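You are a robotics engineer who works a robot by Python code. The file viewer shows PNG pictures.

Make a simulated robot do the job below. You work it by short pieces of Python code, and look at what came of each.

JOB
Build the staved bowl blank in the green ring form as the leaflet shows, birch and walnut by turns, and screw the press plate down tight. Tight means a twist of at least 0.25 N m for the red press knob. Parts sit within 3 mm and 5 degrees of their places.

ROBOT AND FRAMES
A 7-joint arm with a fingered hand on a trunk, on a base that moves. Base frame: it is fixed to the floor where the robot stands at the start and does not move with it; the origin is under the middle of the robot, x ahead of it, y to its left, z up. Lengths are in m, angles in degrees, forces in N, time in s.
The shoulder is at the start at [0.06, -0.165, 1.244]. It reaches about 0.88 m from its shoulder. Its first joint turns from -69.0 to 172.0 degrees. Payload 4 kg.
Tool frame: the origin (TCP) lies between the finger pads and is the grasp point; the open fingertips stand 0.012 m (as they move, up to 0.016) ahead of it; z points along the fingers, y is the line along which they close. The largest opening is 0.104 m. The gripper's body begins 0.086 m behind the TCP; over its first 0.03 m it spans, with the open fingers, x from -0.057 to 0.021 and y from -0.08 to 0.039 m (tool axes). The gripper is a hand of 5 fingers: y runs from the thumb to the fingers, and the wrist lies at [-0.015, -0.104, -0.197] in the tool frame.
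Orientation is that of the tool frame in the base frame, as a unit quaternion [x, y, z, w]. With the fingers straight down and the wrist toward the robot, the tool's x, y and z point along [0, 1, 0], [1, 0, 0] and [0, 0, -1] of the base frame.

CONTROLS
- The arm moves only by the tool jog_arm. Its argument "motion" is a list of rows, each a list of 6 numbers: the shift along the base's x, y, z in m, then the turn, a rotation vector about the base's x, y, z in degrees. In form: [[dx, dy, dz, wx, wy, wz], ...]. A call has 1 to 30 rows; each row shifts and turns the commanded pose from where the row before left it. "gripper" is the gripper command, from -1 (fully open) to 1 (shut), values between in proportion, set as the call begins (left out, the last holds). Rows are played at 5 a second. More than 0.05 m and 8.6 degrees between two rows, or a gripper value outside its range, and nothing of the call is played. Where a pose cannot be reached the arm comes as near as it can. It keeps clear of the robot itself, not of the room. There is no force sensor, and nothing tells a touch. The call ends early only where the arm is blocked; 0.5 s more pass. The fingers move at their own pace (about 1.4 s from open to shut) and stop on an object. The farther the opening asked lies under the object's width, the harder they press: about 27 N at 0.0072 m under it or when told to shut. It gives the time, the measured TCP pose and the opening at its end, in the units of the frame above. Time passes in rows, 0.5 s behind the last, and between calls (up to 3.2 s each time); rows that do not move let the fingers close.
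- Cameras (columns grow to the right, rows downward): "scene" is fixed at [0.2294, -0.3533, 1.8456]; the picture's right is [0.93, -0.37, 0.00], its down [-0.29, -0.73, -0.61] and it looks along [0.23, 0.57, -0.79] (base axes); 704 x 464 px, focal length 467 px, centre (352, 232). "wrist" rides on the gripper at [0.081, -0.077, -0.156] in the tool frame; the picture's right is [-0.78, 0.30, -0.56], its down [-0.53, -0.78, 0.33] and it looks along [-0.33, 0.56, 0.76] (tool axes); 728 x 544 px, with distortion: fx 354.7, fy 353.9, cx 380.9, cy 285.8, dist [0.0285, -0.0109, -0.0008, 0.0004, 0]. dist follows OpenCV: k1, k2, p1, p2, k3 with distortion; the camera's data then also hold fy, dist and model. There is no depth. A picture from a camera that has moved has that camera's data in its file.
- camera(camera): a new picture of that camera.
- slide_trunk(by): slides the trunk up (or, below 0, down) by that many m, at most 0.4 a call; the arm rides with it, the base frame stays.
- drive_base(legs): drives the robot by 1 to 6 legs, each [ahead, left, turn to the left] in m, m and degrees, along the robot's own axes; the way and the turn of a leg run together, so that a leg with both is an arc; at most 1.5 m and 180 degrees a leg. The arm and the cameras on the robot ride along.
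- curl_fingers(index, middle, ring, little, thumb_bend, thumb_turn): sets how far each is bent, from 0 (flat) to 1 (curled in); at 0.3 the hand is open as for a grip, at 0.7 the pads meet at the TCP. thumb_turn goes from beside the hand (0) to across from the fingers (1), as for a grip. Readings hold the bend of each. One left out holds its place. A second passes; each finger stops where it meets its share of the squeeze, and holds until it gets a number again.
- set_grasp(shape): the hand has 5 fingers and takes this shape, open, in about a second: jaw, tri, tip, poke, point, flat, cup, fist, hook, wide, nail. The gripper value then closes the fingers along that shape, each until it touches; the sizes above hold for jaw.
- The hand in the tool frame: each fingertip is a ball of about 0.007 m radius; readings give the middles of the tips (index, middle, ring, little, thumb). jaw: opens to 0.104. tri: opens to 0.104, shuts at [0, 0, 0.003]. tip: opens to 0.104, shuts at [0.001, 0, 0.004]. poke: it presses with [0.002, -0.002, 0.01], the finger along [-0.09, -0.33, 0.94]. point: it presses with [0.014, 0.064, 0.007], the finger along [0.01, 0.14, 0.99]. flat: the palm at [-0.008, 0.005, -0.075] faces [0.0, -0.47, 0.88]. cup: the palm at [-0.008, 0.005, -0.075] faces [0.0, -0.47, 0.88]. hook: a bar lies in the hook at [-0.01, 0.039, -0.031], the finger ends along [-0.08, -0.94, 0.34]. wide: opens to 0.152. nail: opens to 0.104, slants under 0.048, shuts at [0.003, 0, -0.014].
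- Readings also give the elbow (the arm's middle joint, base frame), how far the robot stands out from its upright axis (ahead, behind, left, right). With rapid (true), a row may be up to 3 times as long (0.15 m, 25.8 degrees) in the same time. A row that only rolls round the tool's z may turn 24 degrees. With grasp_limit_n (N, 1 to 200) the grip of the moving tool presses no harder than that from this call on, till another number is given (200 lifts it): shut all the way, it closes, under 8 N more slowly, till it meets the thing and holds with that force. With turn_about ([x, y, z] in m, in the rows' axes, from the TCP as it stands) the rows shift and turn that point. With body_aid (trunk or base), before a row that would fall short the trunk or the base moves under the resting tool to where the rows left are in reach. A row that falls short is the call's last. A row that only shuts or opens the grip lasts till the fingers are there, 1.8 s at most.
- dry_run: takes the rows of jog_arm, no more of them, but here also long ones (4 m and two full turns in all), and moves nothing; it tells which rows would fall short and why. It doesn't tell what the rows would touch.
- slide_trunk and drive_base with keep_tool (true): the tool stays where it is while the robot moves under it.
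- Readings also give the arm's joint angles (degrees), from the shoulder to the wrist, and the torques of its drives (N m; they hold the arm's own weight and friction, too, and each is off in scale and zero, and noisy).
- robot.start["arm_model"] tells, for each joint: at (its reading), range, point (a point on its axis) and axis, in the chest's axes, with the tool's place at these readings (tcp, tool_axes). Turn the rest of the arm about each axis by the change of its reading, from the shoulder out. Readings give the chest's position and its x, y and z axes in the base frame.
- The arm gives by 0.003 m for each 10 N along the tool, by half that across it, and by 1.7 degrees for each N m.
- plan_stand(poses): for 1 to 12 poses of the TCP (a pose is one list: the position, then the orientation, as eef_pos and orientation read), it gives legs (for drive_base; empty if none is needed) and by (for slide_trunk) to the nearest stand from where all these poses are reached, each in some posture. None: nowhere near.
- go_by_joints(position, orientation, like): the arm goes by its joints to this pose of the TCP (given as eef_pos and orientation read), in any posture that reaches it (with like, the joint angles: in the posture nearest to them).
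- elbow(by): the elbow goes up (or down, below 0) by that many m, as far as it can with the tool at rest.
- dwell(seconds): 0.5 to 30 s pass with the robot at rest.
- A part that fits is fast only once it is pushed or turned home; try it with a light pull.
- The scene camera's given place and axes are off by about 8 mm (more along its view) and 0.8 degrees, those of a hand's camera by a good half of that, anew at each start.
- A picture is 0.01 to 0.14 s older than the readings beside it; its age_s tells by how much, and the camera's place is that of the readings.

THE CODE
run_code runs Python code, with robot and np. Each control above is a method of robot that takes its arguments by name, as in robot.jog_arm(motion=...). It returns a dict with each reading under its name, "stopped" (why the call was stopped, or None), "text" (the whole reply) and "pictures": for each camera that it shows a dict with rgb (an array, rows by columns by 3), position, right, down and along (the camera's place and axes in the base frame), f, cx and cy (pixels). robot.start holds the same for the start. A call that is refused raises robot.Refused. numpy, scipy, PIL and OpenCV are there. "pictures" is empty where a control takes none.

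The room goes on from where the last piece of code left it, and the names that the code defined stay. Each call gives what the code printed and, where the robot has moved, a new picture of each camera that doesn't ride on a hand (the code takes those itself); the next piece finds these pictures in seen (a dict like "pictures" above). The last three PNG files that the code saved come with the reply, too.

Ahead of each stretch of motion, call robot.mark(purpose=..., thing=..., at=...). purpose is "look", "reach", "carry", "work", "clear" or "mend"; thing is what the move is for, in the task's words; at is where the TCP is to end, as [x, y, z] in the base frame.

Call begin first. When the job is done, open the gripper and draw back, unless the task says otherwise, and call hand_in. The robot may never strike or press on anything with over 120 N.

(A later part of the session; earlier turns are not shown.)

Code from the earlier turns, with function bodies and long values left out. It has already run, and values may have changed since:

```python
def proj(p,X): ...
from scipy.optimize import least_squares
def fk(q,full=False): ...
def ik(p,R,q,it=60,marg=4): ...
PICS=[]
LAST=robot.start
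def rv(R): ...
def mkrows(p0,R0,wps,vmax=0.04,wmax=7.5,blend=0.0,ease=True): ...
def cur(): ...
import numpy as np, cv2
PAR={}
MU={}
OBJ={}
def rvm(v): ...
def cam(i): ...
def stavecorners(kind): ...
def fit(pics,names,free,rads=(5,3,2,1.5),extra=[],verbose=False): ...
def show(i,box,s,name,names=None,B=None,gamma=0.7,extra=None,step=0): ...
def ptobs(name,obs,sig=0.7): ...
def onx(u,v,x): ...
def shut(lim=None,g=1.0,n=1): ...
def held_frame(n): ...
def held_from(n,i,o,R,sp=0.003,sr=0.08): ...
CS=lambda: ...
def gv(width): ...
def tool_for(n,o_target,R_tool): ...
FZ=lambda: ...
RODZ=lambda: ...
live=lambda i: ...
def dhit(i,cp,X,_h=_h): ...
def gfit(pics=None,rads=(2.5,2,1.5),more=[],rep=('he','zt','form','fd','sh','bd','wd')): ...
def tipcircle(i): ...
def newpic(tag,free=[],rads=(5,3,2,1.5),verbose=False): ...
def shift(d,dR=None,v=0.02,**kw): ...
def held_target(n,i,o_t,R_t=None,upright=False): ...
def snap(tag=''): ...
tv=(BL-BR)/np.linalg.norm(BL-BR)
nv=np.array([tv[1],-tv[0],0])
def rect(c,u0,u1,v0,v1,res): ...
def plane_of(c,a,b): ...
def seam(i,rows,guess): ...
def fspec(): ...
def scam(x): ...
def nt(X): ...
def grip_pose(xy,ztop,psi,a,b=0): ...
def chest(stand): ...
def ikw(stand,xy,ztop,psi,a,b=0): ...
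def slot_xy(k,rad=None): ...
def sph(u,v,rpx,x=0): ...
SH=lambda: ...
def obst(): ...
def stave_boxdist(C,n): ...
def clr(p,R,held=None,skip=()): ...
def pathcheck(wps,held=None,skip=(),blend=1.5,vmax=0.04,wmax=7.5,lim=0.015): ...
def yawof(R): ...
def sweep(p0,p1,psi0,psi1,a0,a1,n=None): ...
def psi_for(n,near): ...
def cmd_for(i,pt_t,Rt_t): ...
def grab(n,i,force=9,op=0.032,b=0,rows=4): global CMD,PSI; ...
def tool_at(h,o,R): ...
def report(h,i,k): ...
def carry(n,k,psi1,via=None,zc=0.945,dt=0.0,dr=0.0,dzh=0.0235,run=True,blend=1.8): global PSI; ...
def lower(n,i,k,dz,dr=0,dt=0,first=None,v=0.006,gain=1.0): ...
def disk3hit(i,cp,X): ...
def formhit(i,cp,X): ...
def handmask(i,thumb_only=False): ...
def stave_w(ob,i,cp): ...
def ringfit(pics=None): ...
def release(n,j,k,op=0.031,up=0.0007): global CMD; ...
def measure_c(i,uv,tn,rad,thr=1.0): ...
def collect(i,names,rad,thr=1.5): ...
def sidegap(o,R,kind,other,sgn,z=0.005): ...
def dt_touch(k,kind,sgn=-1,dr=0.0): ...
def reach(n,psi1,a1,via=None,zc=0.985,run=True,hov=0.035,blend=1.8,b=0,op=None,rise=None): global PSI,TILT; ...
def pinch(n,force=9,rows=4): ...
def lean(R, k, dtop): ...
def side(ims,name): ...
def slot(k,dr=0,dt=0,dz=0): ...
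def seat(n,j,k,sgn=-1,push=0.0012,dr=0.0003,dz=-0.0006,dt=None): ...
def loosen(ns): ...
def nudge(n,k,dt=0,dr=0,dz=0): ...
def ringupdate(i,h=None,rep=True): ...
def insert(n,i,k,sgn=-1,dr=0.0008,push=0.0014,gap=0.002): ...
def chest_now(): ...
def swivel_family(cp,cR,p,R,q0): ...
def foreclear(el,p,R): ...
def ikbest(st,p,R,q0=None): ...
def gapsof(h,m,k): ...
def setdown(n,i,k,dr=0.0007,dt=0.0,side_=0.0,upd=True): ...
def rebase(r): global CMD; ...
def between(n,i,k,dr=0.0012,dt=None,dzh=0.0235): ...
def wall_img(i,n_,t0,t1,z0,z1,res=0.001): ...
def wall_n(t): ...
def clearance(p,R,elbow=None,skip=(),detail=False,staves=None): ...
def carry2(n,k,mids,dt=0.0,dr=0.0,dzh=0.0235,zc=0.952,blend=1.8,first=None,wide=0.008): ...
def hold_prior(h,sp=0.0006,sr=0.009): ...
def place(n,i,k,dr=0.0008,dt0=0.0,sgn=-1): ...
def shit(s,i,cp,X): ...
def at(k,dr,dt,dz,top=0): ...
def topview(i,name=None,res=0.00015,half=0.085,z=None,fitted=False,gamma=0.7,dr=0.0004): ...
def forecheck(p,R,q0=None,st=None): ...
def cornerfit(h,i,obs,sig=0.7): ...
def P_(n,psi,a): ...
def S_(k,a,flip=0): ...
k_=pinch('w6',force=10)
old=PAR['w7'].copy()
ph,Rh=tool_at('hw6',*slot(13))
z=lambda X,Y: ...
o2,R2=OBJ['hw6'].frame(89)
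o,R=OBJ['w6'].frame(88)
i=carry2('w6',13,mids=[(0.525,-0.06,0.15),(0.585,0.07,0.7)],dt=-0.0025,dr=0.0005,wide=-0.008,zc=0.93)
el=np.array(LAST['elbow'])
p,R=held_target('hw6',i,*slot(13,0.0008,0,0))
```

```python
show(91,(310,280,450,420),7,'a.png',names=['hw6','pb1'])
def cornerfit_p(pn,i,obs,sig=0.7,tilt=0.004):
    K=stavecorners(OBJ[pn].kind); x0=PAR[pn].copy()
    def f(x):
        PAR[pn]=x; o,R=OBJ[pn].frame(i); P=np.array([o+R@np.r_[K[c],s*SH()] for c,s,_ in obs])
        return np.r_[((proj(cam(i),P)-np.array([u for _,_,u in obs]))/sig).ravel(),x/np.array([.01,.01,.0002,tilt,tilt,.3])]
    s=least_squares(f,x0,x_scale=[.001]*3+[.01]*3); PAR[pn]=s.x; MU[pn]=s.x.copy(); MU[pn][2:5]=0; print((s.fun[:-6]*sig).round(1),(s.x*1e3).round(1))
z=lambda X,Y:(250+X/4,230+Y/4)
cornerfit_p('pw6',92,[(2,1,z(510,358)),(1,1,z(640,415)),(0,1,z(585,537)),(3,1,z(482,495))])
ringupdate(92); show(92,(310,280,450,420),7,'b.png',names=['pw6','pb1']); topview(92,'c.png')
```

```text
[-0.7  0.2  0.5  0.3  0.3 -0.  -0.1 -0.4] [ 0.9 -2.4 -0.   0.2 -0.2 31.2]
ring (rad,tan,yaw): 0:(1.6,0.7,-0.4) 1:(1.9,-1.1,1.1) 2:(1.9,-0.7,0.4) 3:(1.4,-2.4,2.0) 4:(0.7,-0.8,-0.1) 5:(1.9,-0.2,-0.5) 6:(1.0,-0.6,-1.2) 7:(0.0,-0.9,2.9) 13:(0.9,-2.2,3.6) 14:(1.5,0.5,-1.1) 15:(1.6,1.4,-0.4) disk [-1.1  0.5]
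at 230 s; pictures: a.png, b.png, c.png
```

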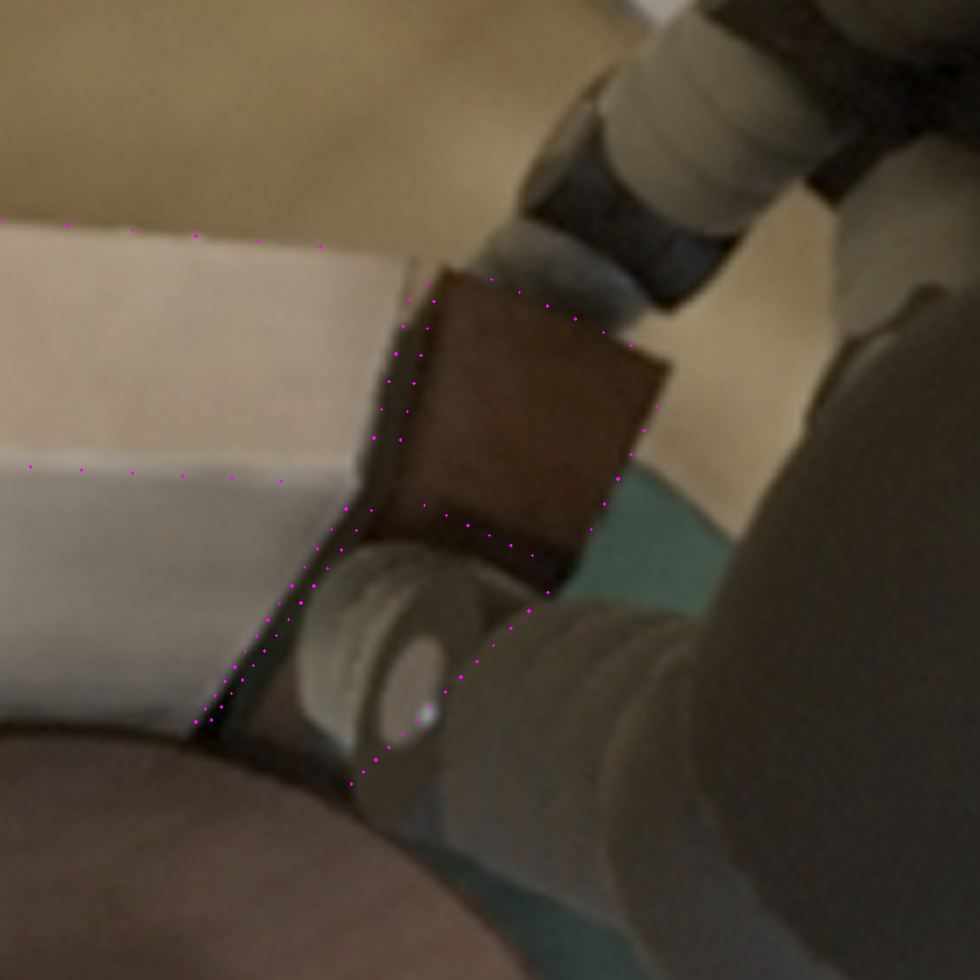

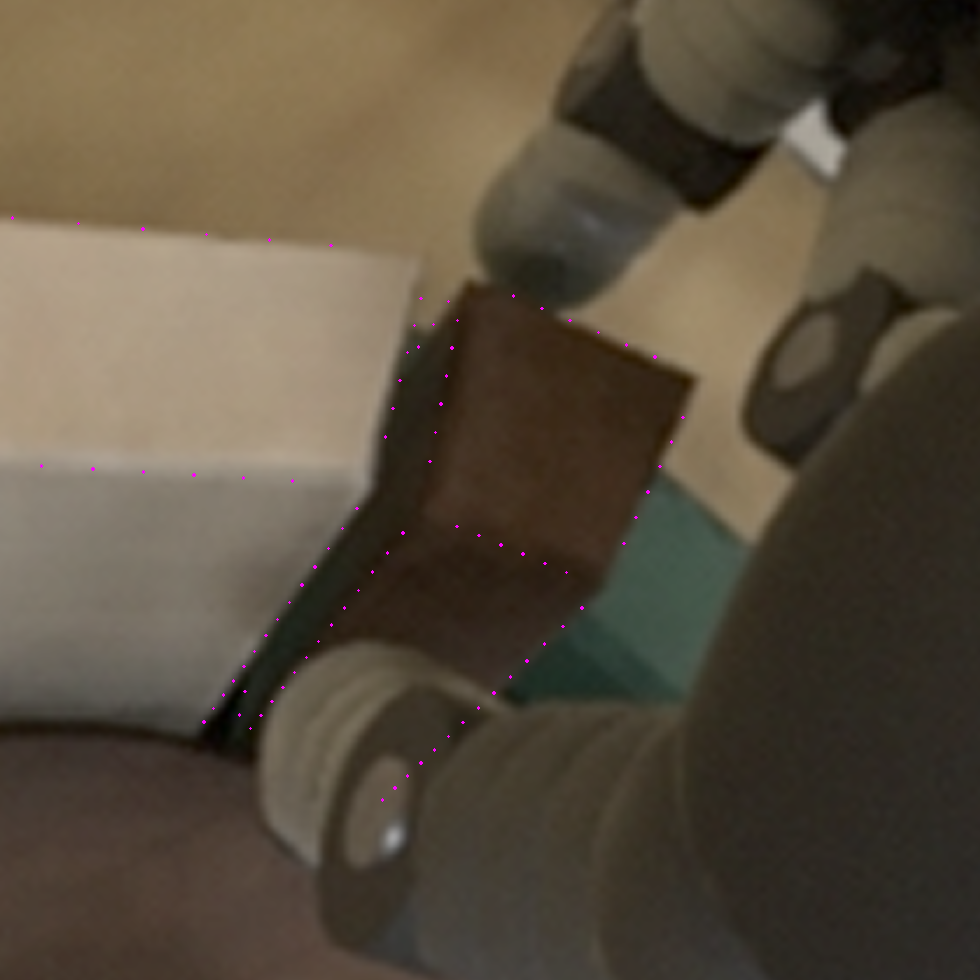

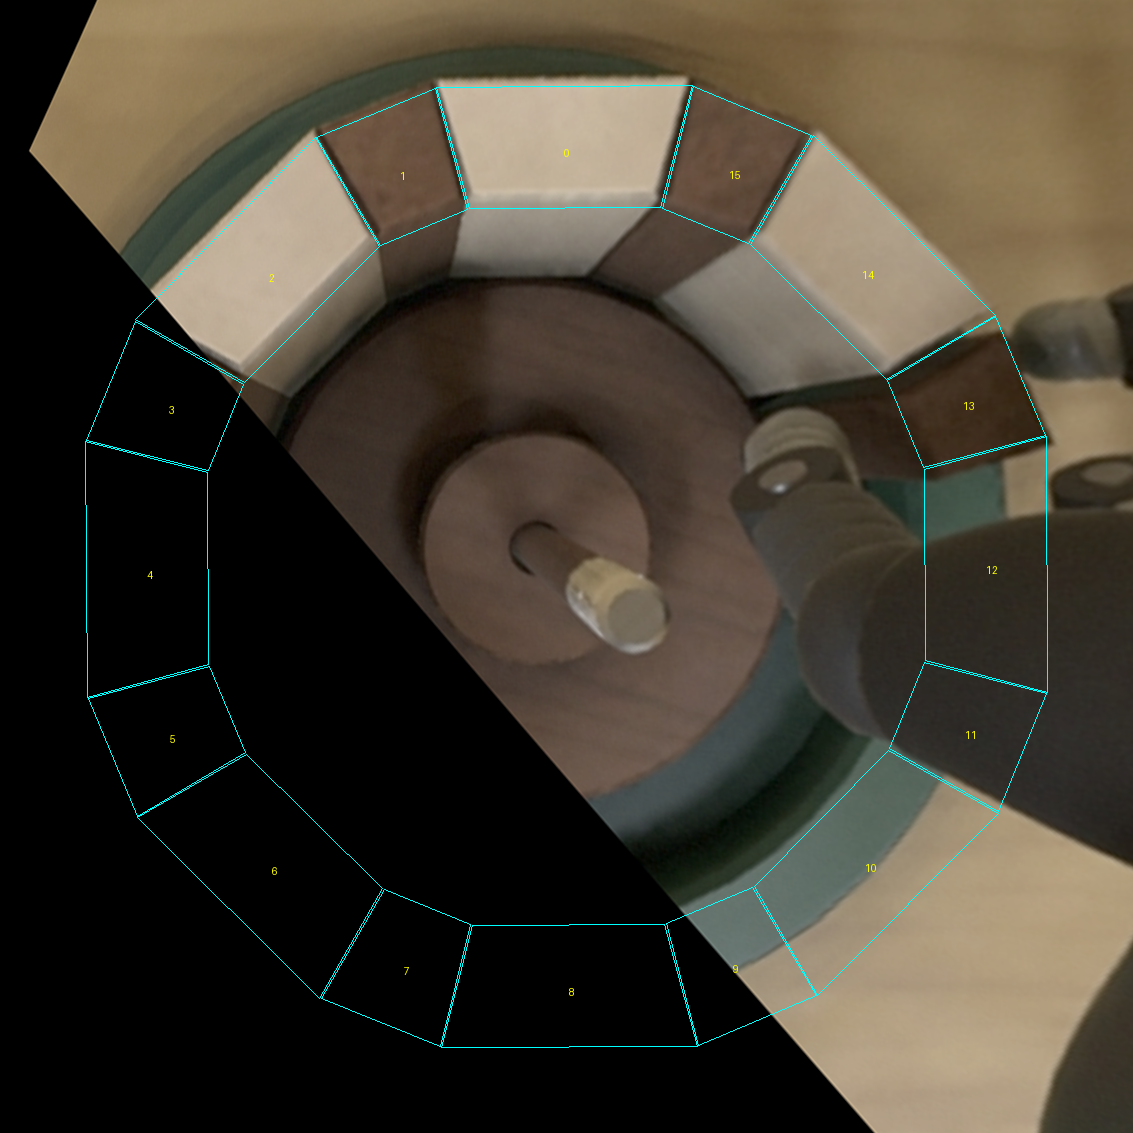

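```python
for a in (0,8):
    g,Rg=P_('b7',-30,a); print(a,psi_for('b7',-30),{k:round(v*1e3,1) for k,v in clr(g,Rg,skip=['b7']).items() if v<0.07}); forecheck(g,Rg)
reach('b7',-30,5,run=False,zc=0.965)
for a in (0,8):
    g,Rg=S_(12,a); print(a,{k:round(v*1e3,1) for k,v in clr(g,Rg).items() if v<0.05})
```

```text
0 -30.307602264639 {'wall': np.float64(46.0), 'rail': np.float64(31.2), 'leaf': np.float64(63.2), 'b6': np.float64(35.4), 'pb4': np.float64(54.9), 'pw1': np.float64(69.5), 'pb1': np.float64(64.7)}
[  54.   35.  -60.   86. -156.   92.  -95.] el [0.46 0.06 1.08] fore 37 marg 8
[  63.   38.  -74.   86. -148.   88.  -88.] el [0.48 0.05 1.12] fore 36 marg 16
[  72.   39.  -88.   86. -141.   84.  -81.] el [0.49 0.04 1.16] fore 37 marg 23
[  81.   39. -102.   86. -134.   79.  -76.] el [0.5  0.05 1.2 ] fore 40 marg 30
[  90.   36. -116.   86. -127.   72.  -70.] el [0.51 0.06 1.24] fore 44 marg 31
[  98.   32. -130.   86. -120.   65.  -65.] el [0.51 0.09 1.27] fore 49 marg 17
[ 105.   25. -143.   86. -113.   57.  -61.] el [0.52 0.12 1.31] fore 52 marg 4
8 -30.307602264639 {'wall': np.float64(49.9), 'rail': np.float64(32.7), 'leaf': np.float64(43.6), 'b6': np.float64(37.6), 'pb4': np.float64(49.9), 'pw1': np.float64(66.7), 'pb1': np.float64(64.6), 'pw6': np.float64(66.8)}
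[  47.   37.  -51.   91. -160.   87.  -94.] el [0.44 0.04 1.06] fore 31 marg 4
[  55.   41.  -65.   91. -153.   84.  -86.] el [0.46 0.03 1.1 ] fore 30 marg 11
[  65.   43.  -79.   91. -146.   80.  -79.] el [0.47 0.02 1.13] fore 29 marg 18
[  74.   44.  -93.   91. -141.   75.  -73.] el [0.48 0.02 1.17] fore 29 marg 23
[  84.   42. -108.   91. -135.   70.  -67.] el [0.5  0.03 1.21] fore 30 marg 29
[  94.   39. -122.   91. -130.   64.  -61.] el [0.5  0.05 1.25] fore 32 marg 25
[ 102.   34. -135.   91. -125.   57.  -55.] el [0.51 0.07 1.29] fore 34 marg 12
path 10 rows; reach True  {'pb1': (np.float64(5.4), 1), 'pw6': (np.float64(4.6), 0)}
0 {'leaf': np.float64(47.5), 'rod': np.float64(8.5), 'pb4': np.float64(45.0), 'pw1': np.float64(33.5), 'pb1': np.float64(17.8), 'pw6': np.float64(10.4)}
8 {'leaf': np.float64(46.7), 'rod': np.float64(9.6), 'pb4': np.float64(47.2), 'pw1': np.float64(33.5), 'pb1': np.float64(17.9), 'pw6': np.float64(10.4)}
at 230 s; pictures: scene
```

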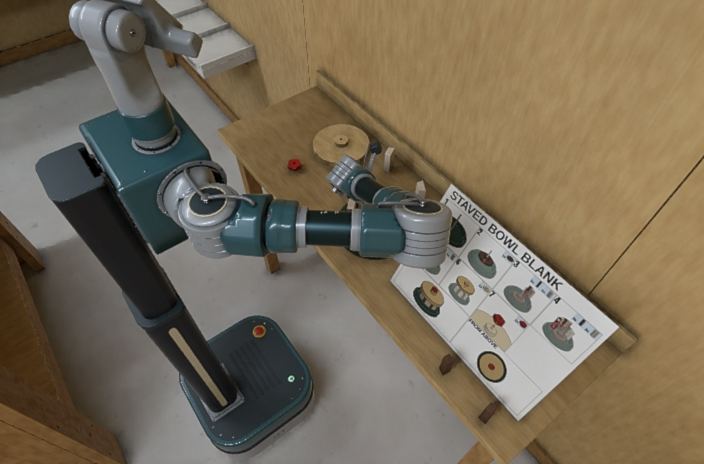

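```python
def forepath(wps,blend=1.8,step=2):
    p,R=cur(); rows=mkrows(p,R,wps,0.04,7.5,blend); cp,cR=chest_now(); q=np.array(LAST['joint angles'],float); out=[]
    for j,w_ in enumerate(rows):
        p=p+np.array(w_[:3]); R=rvm(np.radians(w_[3:]))@R
        q,e=ik(cR.T@(p-cp),cR.T@R,q,12); el=cR@fk(q,True)[2][3]+cp
        out.append(min(foreclear(el,p,R),foreclear(el-[0,0,0.06],p,R)))
    return min(out)
_pc=pathcheck
def pathcheck(wps,held=None,skip=(),blend=1.5,**kw):
    ok,c=_pc(wps,held=held,skip=skip,blend=blend,**kw); f=forepath(wps,blend); print('forearm-leaflet %.0f mm'%(f*1e3)); return ok and f>0.02,c
i=reach('b7',-30,0,zc=0.965,op=0.032)
if i is not None:
    show(i,(0,0,728,544),2,'a.png',names=['b7','b6']); print(foreclear(np.array(LAST['elbow']),*cur()))
```

```text
path 10 rows; reach True  {'pb1': (np.float64(5.4), 1), 'pw6': (np.float64(4.6), 0)}
forearm-leaflet 36 mm
rows 9 at [0.7524 0.2733 0.9361] err mm [ 2.4 -2.   0.7] deg [-0.16  0.04 -0.1 ] w 0.0343 q [96.1, 36.1, -118.7, 88.4, -122.8, 73.5, -70.6]
pic 93 hover b7 [0.7524 0.2733 0.9361]
93 b7 69 / 69 med 0.18 | 
b7 moved [-0.   0.  -1.3]
0.05367620641351963
at 232 s; pictures: scene, a.png
```

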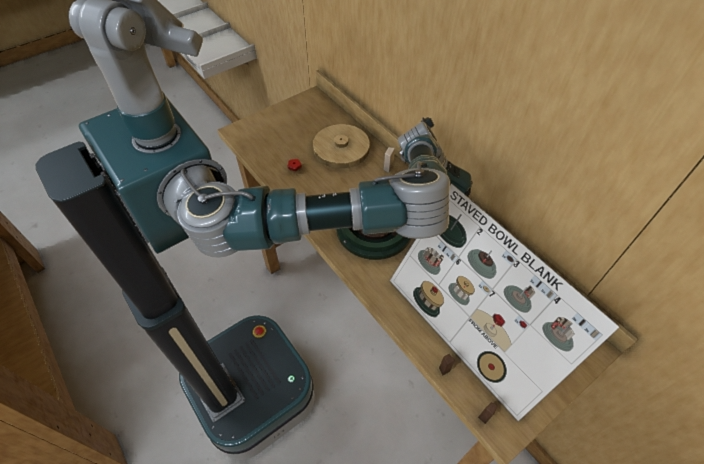

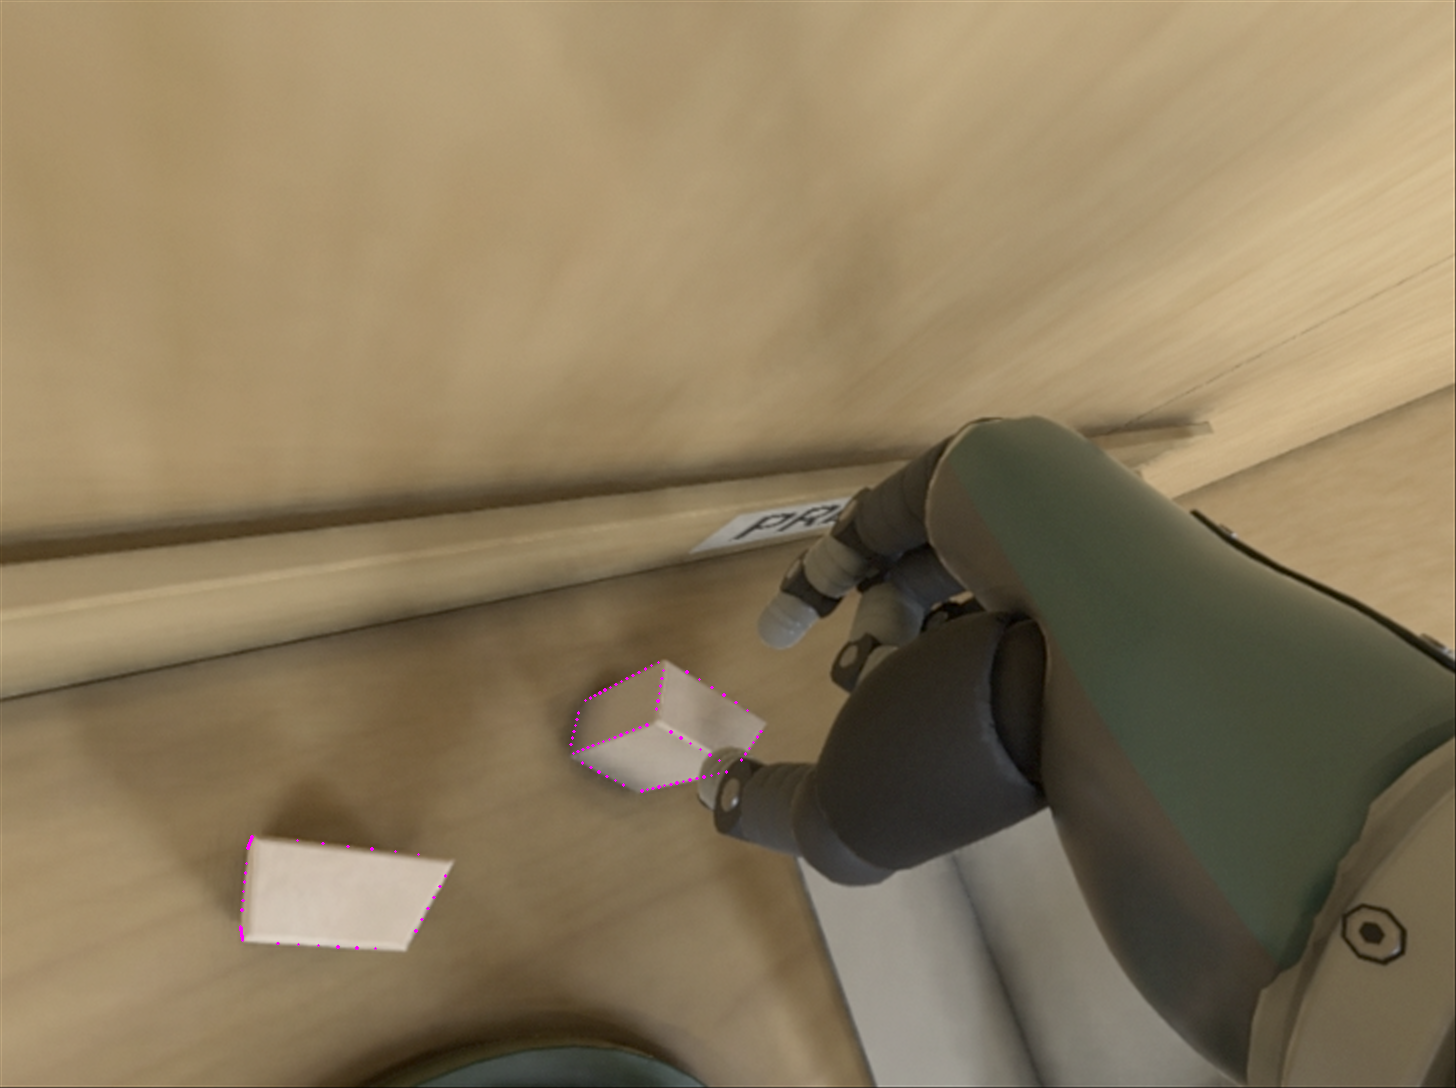

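```python
j=grab('b7',i); k_=pinch('b7',force=10); show(k_,(250,260,480,460),4,'b.png',names=['hb7'])
i=carry2('b7',12,mids=[(0.72,0.105,0.45)],dt=-0.005,dr=0.0005,wide=-0.008,zc=0.945)
if i is not None:
    PSI=-75; TILT=0; ringupdate(i,'hb7'); report('hb7',i,12); print(gapsof('hb7',i,12)); show(i,(220,230,480,460),4,'a.png',names=['hb7','pb1','pw6'])
```

```text
rows 5 at [0.7502 0.2754 0.9001] err mm [ 2.1 -2.   0.7] deg [-0.03 -0.09 -0.01] w 0.0343 q [92.4, 34.2, -120.1, 85.8, -124.7, 71.3, -67.3]
pic 94 at b7 [0.7502 0.2754 0.9001]
grip error mm (tool) [ 1.   0.5 -0.4] [0.0002, 0.0231, 0.0034] [0.0, -0.024, 0.0026]
t 236.0 w 0.0143 tips [0.0005, 0.0151, 0.0042] [-0.0001, -0.0128, 0.0026] bend [0.63, 1.0, 1.0, 1.0, 0.65, 1.0]
pic 95 pinch b7 [0.7488 0.2748 0.8997]
95 hb7 59 / 59 med 0.16 | 
moved mm [-0.48  0.54  0.01] deg [1.46 2.01 0.52]
path 15 rows; reach True  {'rod': (np.float64(7.3), 14), 'h-pw6': (np.float64(2.4), 14), 'h-ring': (np.float64(5.3), 14)}
forearm-leaflet 41 mm
rows 15 at [0.5765 0.2651 0.9405] err mm [ 1.9 -2.6 -1.1] deg [-0.24  0.06  0.11] w 0.0143 q [99.2, 29.9, -122.3, 106.8, -97.0, 100.4, -9.6]
pic 96 over slot 12 [0.5765 0.2651 0.9405]
hb7 slot 12: foot rad 1.92 tan -5.97 z 23.24 | top rad 2.59 tan -6.22 | yaw -4.81
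in hand change [-0.3 -0.5 -0.  12.5  3.1  8. ]
ring (rad,tan,yaw): 0:(1.8,0.5,0.5) 1:(2.0,-0.6,-0.2) 2:(2.0,0.0,-0.2) 3:(1.4,-2.4,2.0) 4:(0.7,-0.8,-0.1) 5:(1.9,-0.2,-0.5) 6:(1.0,-0.6,-1.2) 7:(-0.0,-0.7,2.7) 13:(1.1,-2.4,2.6) 14:(1.5,0.6,-1.1) 15:(1.8,1.3,-0.2) disk [-1.2  0.3]
hb7 slot 12: foot rad 1.91 tan -5.96 z 23.32 | top rad 2.63 tan -6.21 | yaw -4.78
{1: [np.float64(4.5), np.float64(4.8)]}
at 240 s; pictures: scene, b.png, a.png
```

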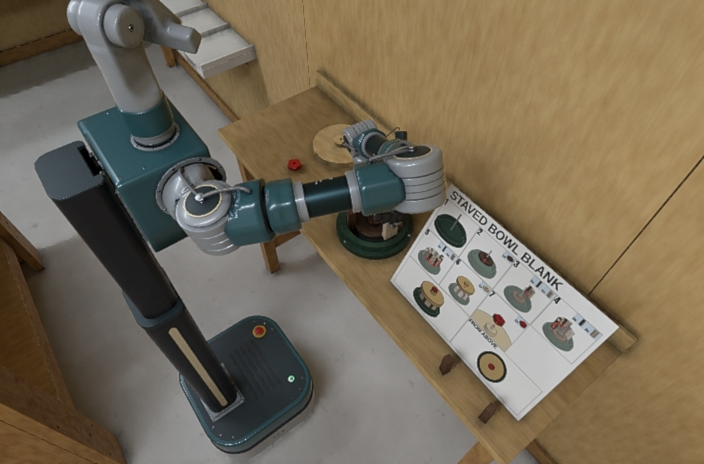

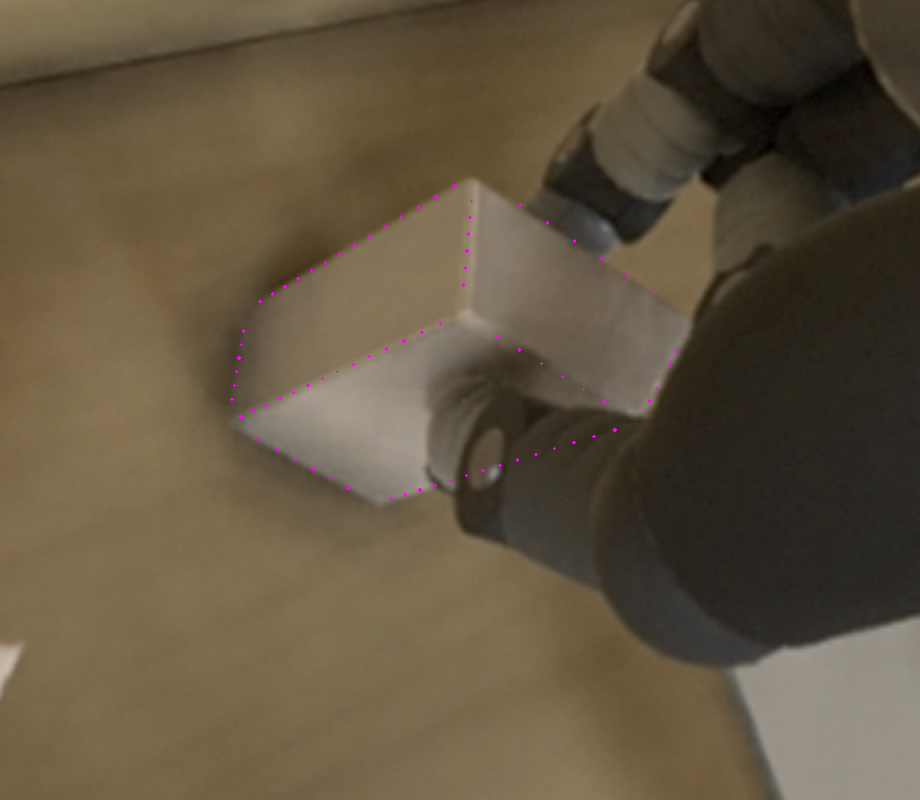

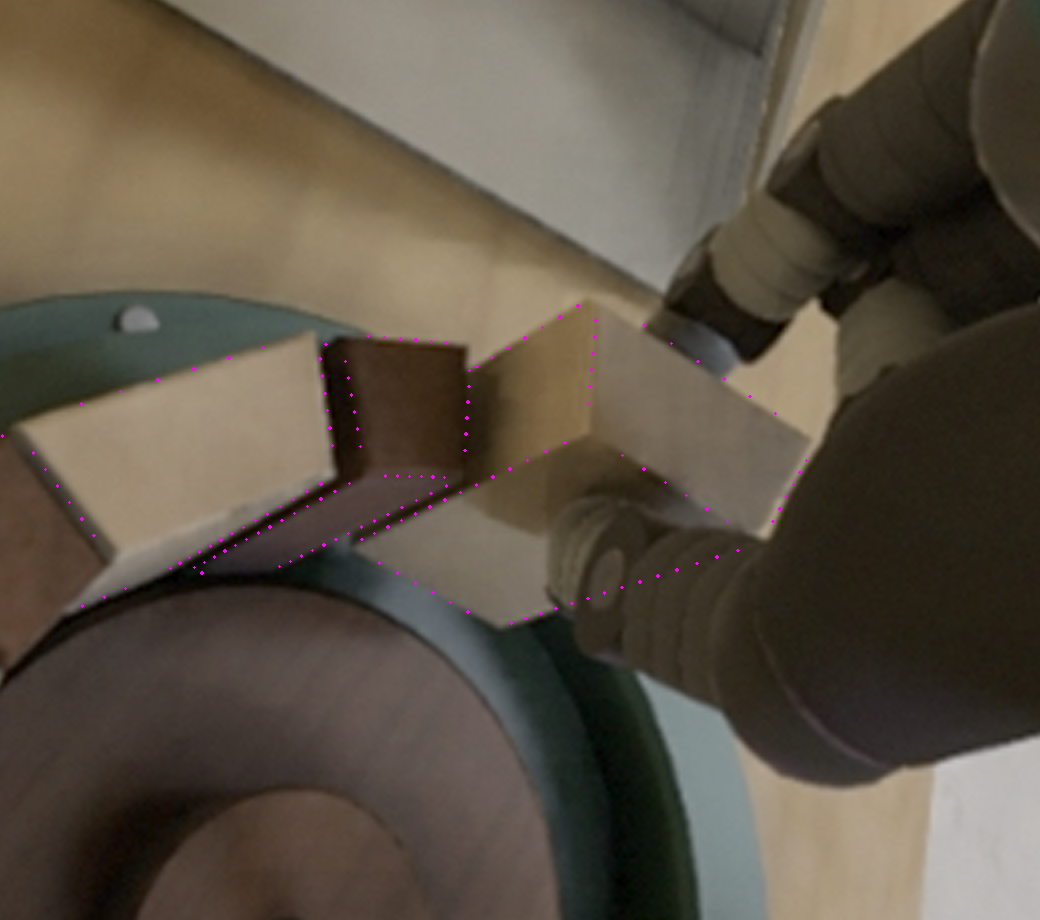

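```python
hold_prior('hb7'); print(dt_touch(12,'b',1,0.001))
_l=loosen
m,good=setdown('b7',i,12,dr=0.0010,dt=0.0004,side_=-0.0038,upd=False)
show(m,(220,230,480,460),4,'a.png',names=['hb7','pb1','pw6']); topview(m,'b.png'); print(good)
```

```text
-0.0018350041159996588
rows 10 at [0.5807 0.2699 0.9165] err mm [ 0.2 -0.8 -1.3] deg [ 0.03  0.23 -0.31] w 0.0151 q [96.9, 28.4, -123.9, 105.4, -101.1, 98.1, -12.5]
pic 97 down 12 [0.5807 0.2699 0.9165]
hb7 slot 12: foot rad 0.07 tan 0.53 z 0.27 | top rad 0.09 tan 0.48 | yaw -0.59
pw6 slot 13: foot rad 1.10 tan -0.31 z -0.07 | top rad 1.08 tan -0.20 | yaw -0.74
in hand change [ 0.3 -0.1  0.  -3.1  3.1  7.6] dtq -0.7 gaps {1: [np.float64(-0.5), np.float64(-0.4)]}
True
at 242 s; pictures: scene, a.png, b.png
```

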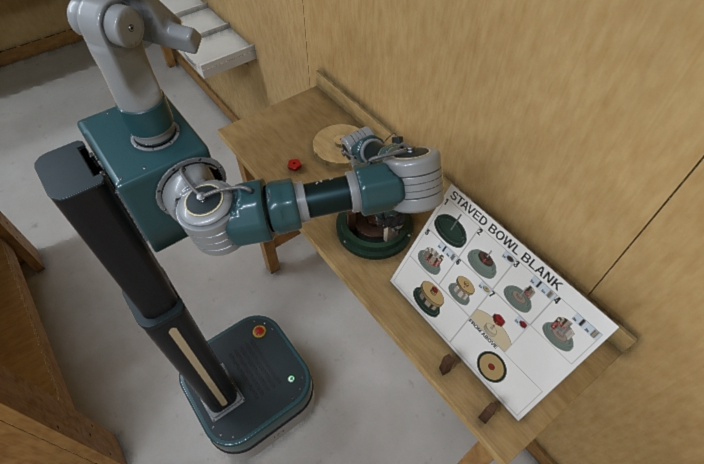

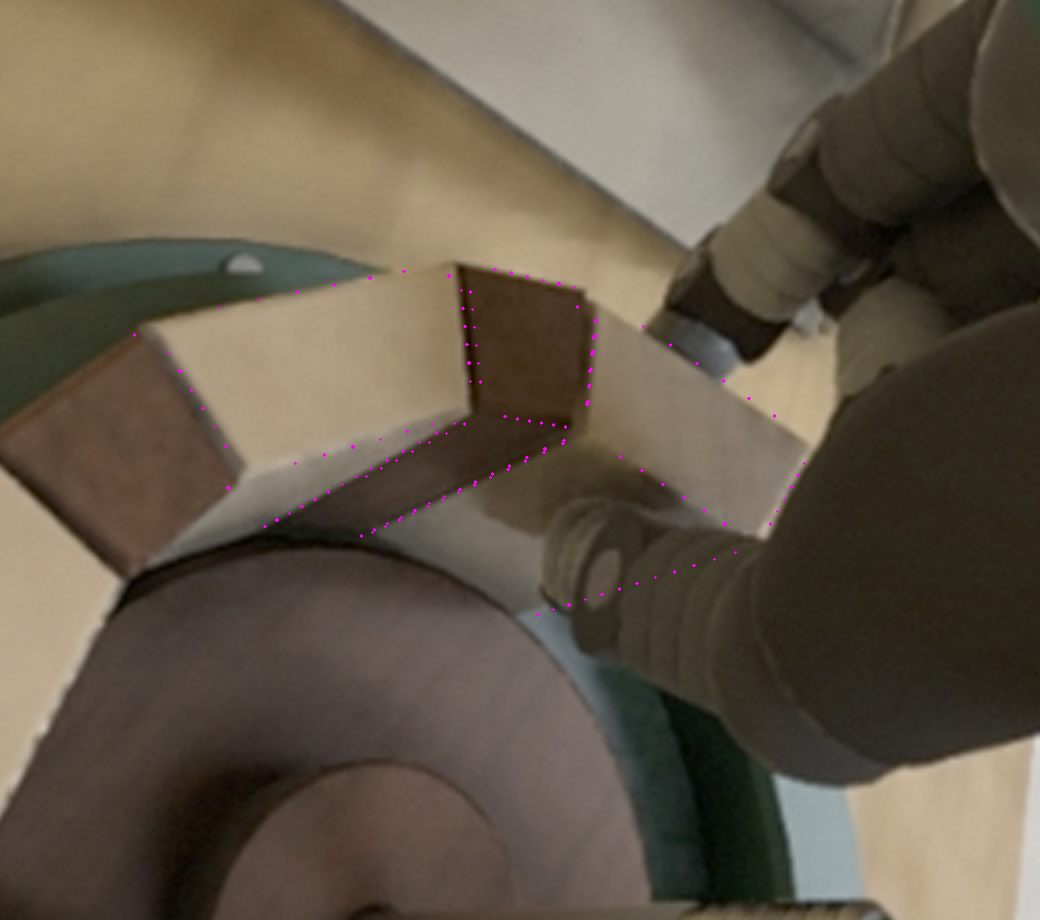

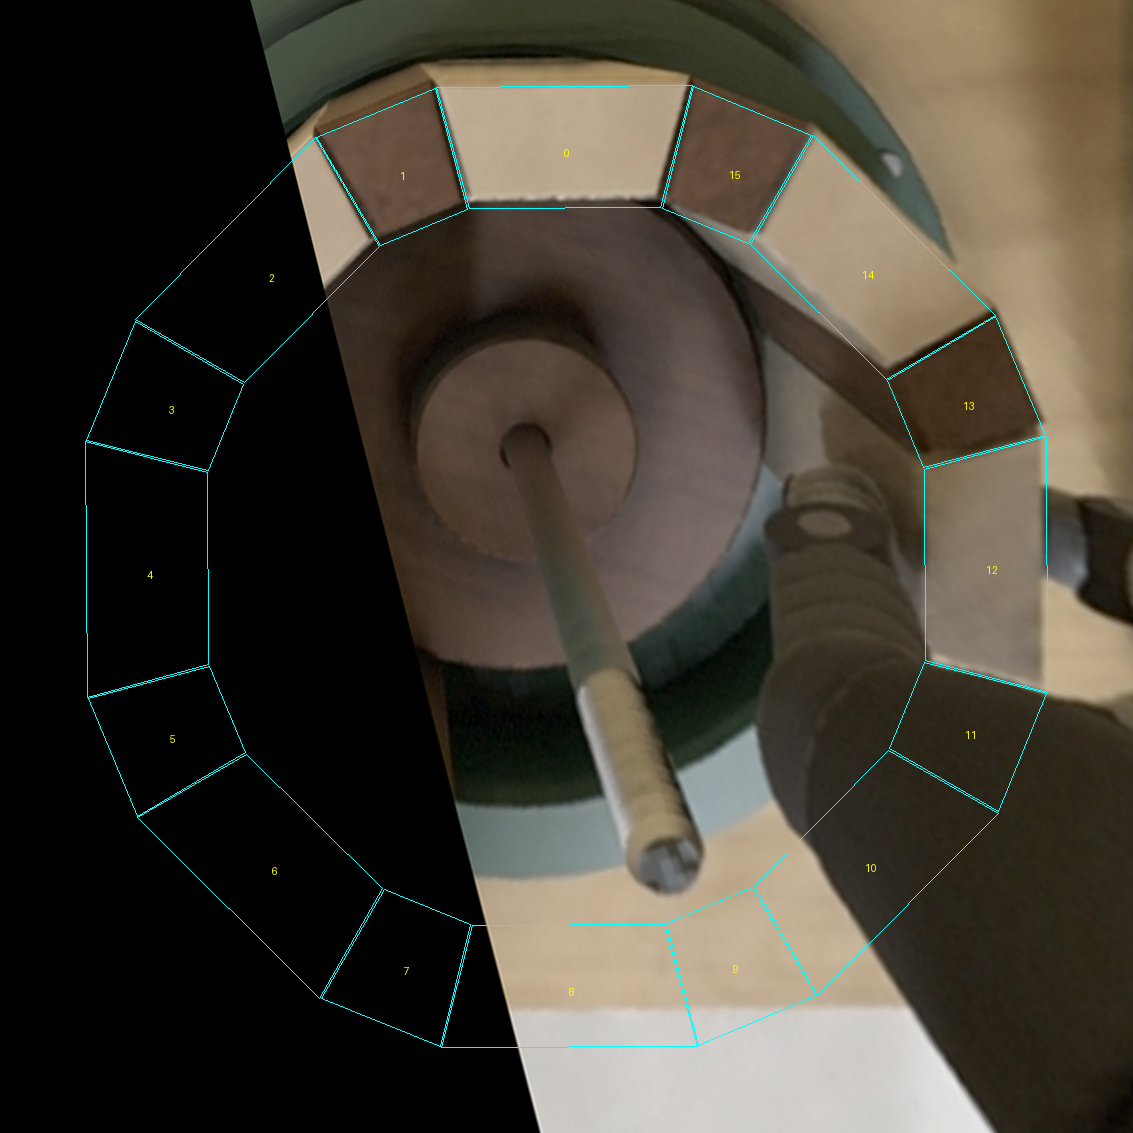

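```python
i=release('b7',m,12,up=0.0004); ringupdate(i); PSI=-75; TILT=0
i=reach('w7',-84,12,via=[(0.545*nv+0.02*tv)[:2]],zc=0.97)
if i is not None:
    show(i,(250,200,480,450),4,'a.png',names=['w7','w8'])
```

```text
pic 98 let go 12 [0.583  0.271  0.9169]
pw6 slot 13: foot rad 1.37 tan 0.37 z -0.05 | top rad 1.36 tan 0.44 | yaw -0.77
pb7 slot 12: foot rad 0.80 tan 0.83 z -0.05 | top rad 0.91 tan 0.84 | yaw -1.22
w 0.0308
ring (rad,tan,yaw): 0:(1.9,0.5,0.3) 1:(1.8,-0.8,0.3) 2:(2.0,0.1,-0.6) 3:(1.4,-2.4,2.0) 4:(0.7,-0.8,-0.1) 5:(1.9,-0.2,-0.5) 6:(1.0,-0.6,-1.2) 7:(-0.0,-0.8,2.7) 12:(1.0,1.0,-2.2) 13:(1.3,1.4,-2.3) 14:(1.7,0.9,-1.1) 15:(1.8,1.4,-0.8) disk [-1.2  0.3]
path 16 rows; reach True  {'rod': (np.float64(2.3), 0), 'pw6': (np.float64(13.2), 1), 'pb7': (np.float64(4.2), 1)}
forearm-leaflet 123 mm
rows 15 at [ 0.5496 -0.0969  0.9343] err mm [ 1.1 -1.1 -0.9] deg [-0.13  0.16 -0.  ] w 0.0308 q [104.5, 100.0, -125.7, 121.2, -140.0, 88.4, -45.5]
pic 99 hover w7 [ 0.5496 -0.0969  0.9343]
99 w7 66 / 67 med 0.19 | 
w7 moved [ 0.   0.  -0.9]
at 247 s; pictures: scene, a.png
```

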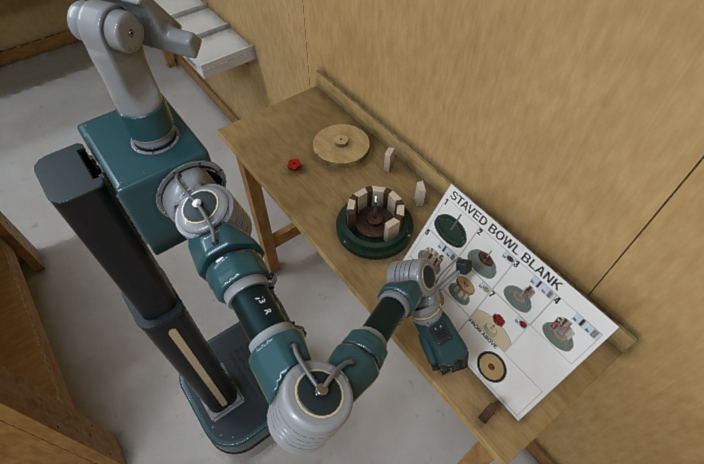

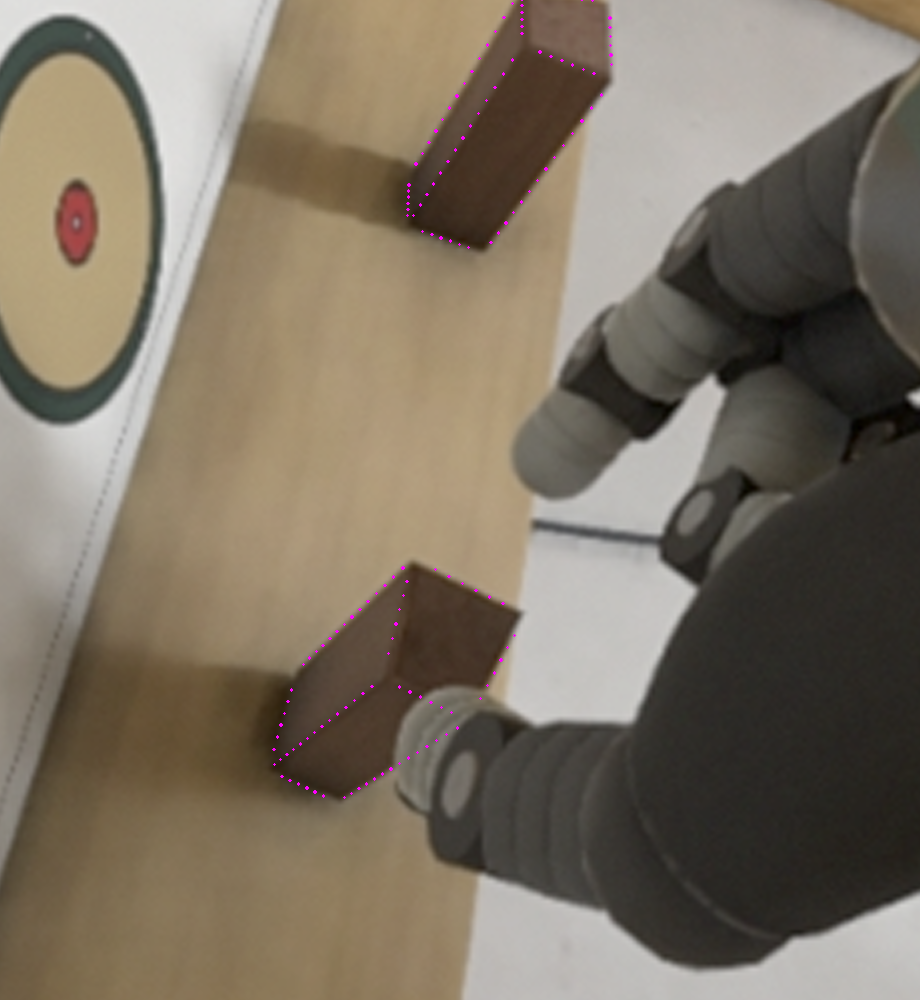

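```python
j=grab('w7',i); k_=pinch('w7',force=10); show(k_,(280,260,480,460),4,'b.png',names=['hw7'])
i=carry2('w7',11,mids=[(0.535,-0.04,0.5)],dt=-0.0025,dr=0.0005,wide=-0.008,zc=0.905)
if i is not None:
    PSI=-97.5; TILT=12; ringupdate(i,'hw7'); report('hw7',i,11); print(gapsof('hw7',i,11)); show(i,(220,230,480,460),4,'a.png',names=['hw7','pb7','pw6'])
```

```text
rows 5 at [ 0.5504 -0.0937  0.9007] err mm [ 1.2  0.3 -0.4] deg [0.02 0.19 0.06] w 0.0321 q [98.4, 95.7, -127.6, 118.2, -141.3, 83.4, -38.3]
pic 100 at w7 [ 0.5504 -0.0937  0.9007]
grip error mm (tool) [ 0.   0.  -0.1] [-0.0004, 0.0233, 0.0041] [-0.0003, -0.024, 0.0033]
t 250.9 w 0.0168 tips [0.0006, 0.013, 0.0041] [0.0006, -0.0152, 0.0019] bend [0.65, 1.0, 1.0, 1.0, 0.64, 1.0]
pic 101 pinch w7 [ 0.5506 -0.0937  0.901 ]
101 hw7 53 / 54 med 0.17 | 
moved mm [-0.03 -0.33 -0.04] deg [-0.57 -0.27  0.81]
path 15 rows; reach True  {'pb7': (np.float64(10.5), 14), 'h-pb7': (np.float64(3.7), 14), 'h-ring': (np.float64(5.3), 14)}
forearm-leaflet 138 mm
rows 15 at [0.5554 0.2634 0.9412] err mm [ 2.4 -0.4 -0.8] deg [0.29 0.16 0.01] w 0.0162 q [85.9, 35.3, -105.3, 110.8, -101.4, 112.7, 16.5]
pic 102 over slot 11 [0.5554 0.2634 0.9412]
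hw7 slot 11: foot rad 1.25 tan -1.13 z 23.79 | top rad 1.15 tan -1.16 | yaw -2.30
in hand change [ 0.6 -0.1  0.  -2.   1.4  0.6]
ring (rad,tan,yaw): 0:(1.8,1.0,-0.4) 1:(1.8,-0.8,0.3) 2:(2.0,0.1,-0.6) 3:(1.4,-2.4,2.0) 4:(0.7,-0.8,-0.1) 5:(1.9,-0.2,-0.5) 6:(1.0,-1.1,-0.6) 7:(0.2,-0.9,2.6) 12:(0.9,1.3,-2.3) 13:(1.2,1.6,-2.5) 14:(1.6,1.1,-1.1) 15:(1.6,1.3,-1.0) disk [-1.2  0.2]
hw7 slot 11: foot rad 1.13 tan -1.11 z 23.86 | top rad 1.05 tan -1.17 | yaw -2.29
{1: [np.float64(2.7), np.float64(2.7)]}
at 254 s; pictures: scene, b.png, a.png
```

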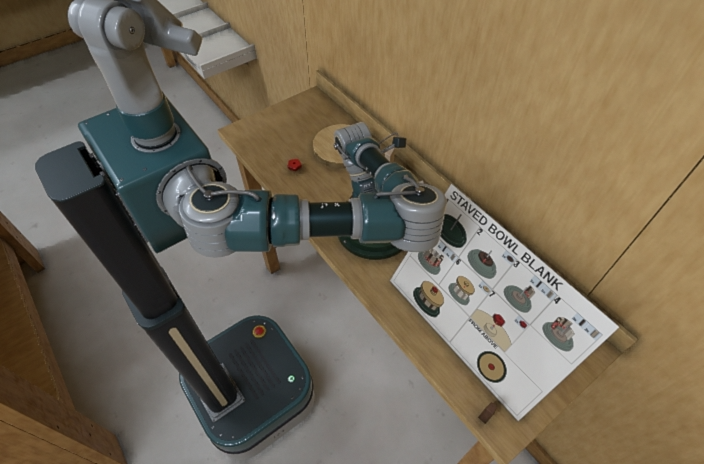

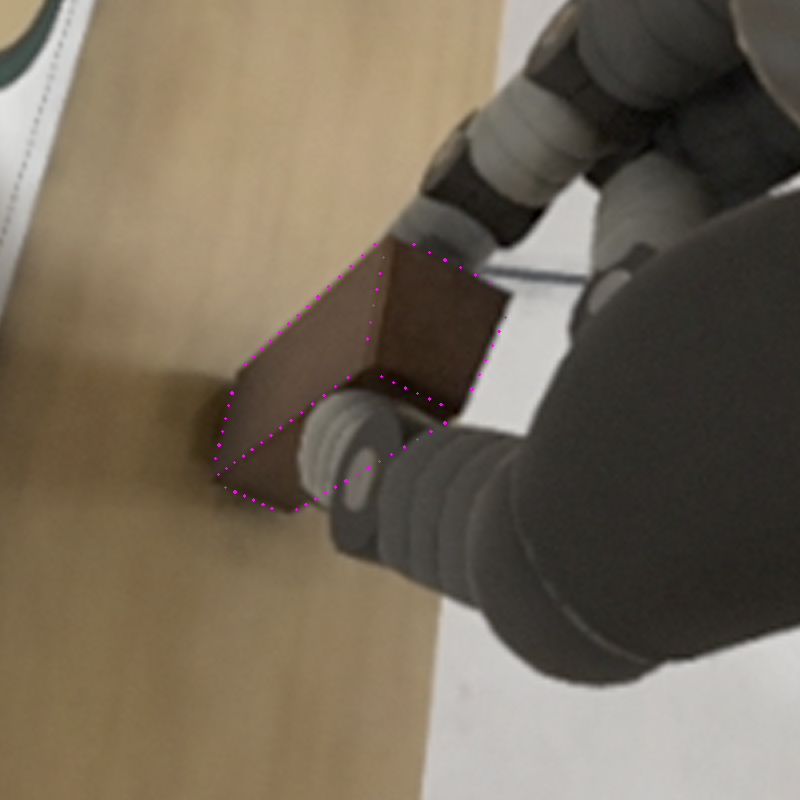

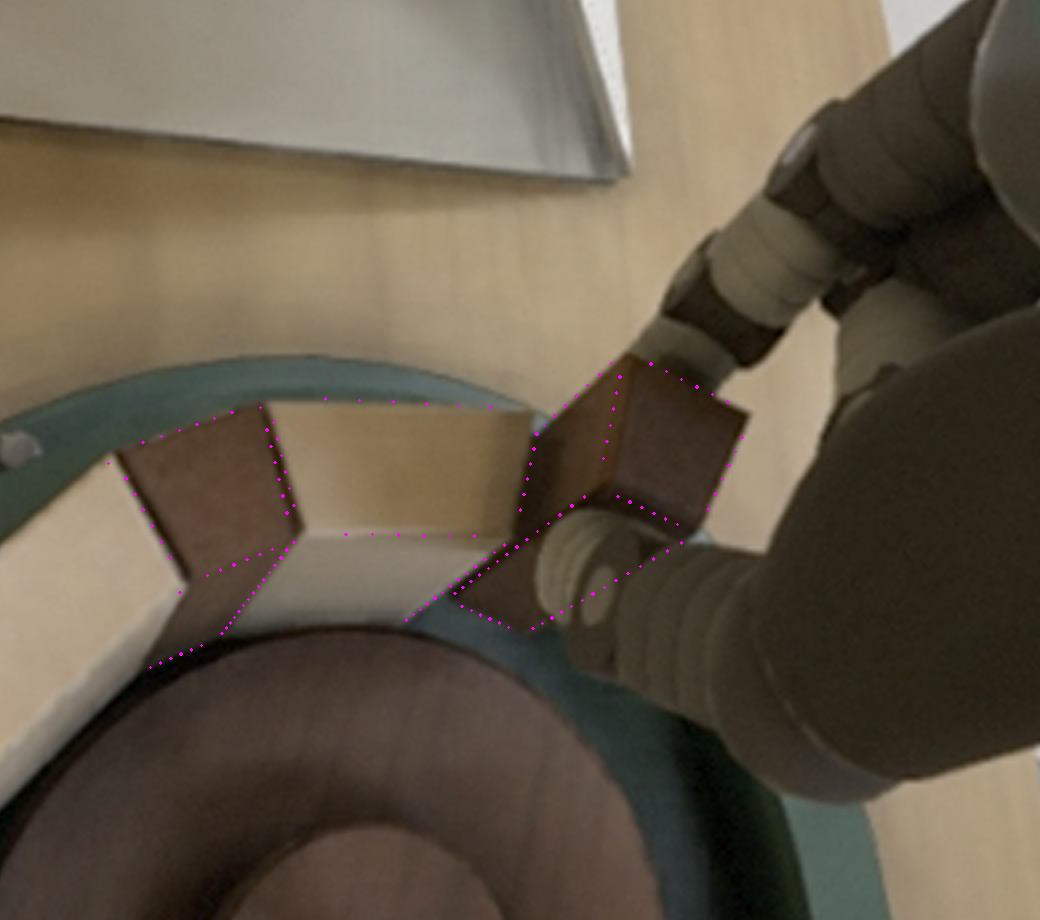

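```python
hold_prior('hw7',0.001,0.015); t=dt_touch(11,'w',1,0.0008); print(t)
m,good=setdown('w7',i,11,dr=0.0008,dt=min(0.0012,t-0.0001),side_=-0.0016,upd=False)
show(m,(300,280,460,440),6,'a.png',names=['hw7','pb7']); topview(m,'b.png'); print(good)
```

```text
0.0015278210496730016
rows 9 at [0.5572 0.2624 0.9178] err mm [ 1.7 -1.2  0.1] deg [ 0.23  0.12 -0.12] w 0.0162 q [91.6, 32.1, -117.6, 109.8, -100.6, 102.1, 15.6]
pic 103 down 11 [0.5572 0.2624 0.9178]
hw7 slot 11: foot rad 1.18 tan 1.32 z -0.47 | top rad 1.27 tan 1.55 | yaw 0.93
pb7 slot 12: foot rad 0.93 tan 1.28 z -0.05 | top rad 0.95 tan 1.26 | yaw -0.88
in hand change [ 0.   0.1 -0.   0.1 -2.2  0.3] dtq 0.1 gaps {1: [np.float64(0.3), np.float64(0.1)]}
True
at 256 s; pictures: scene, a.png, b.png
```

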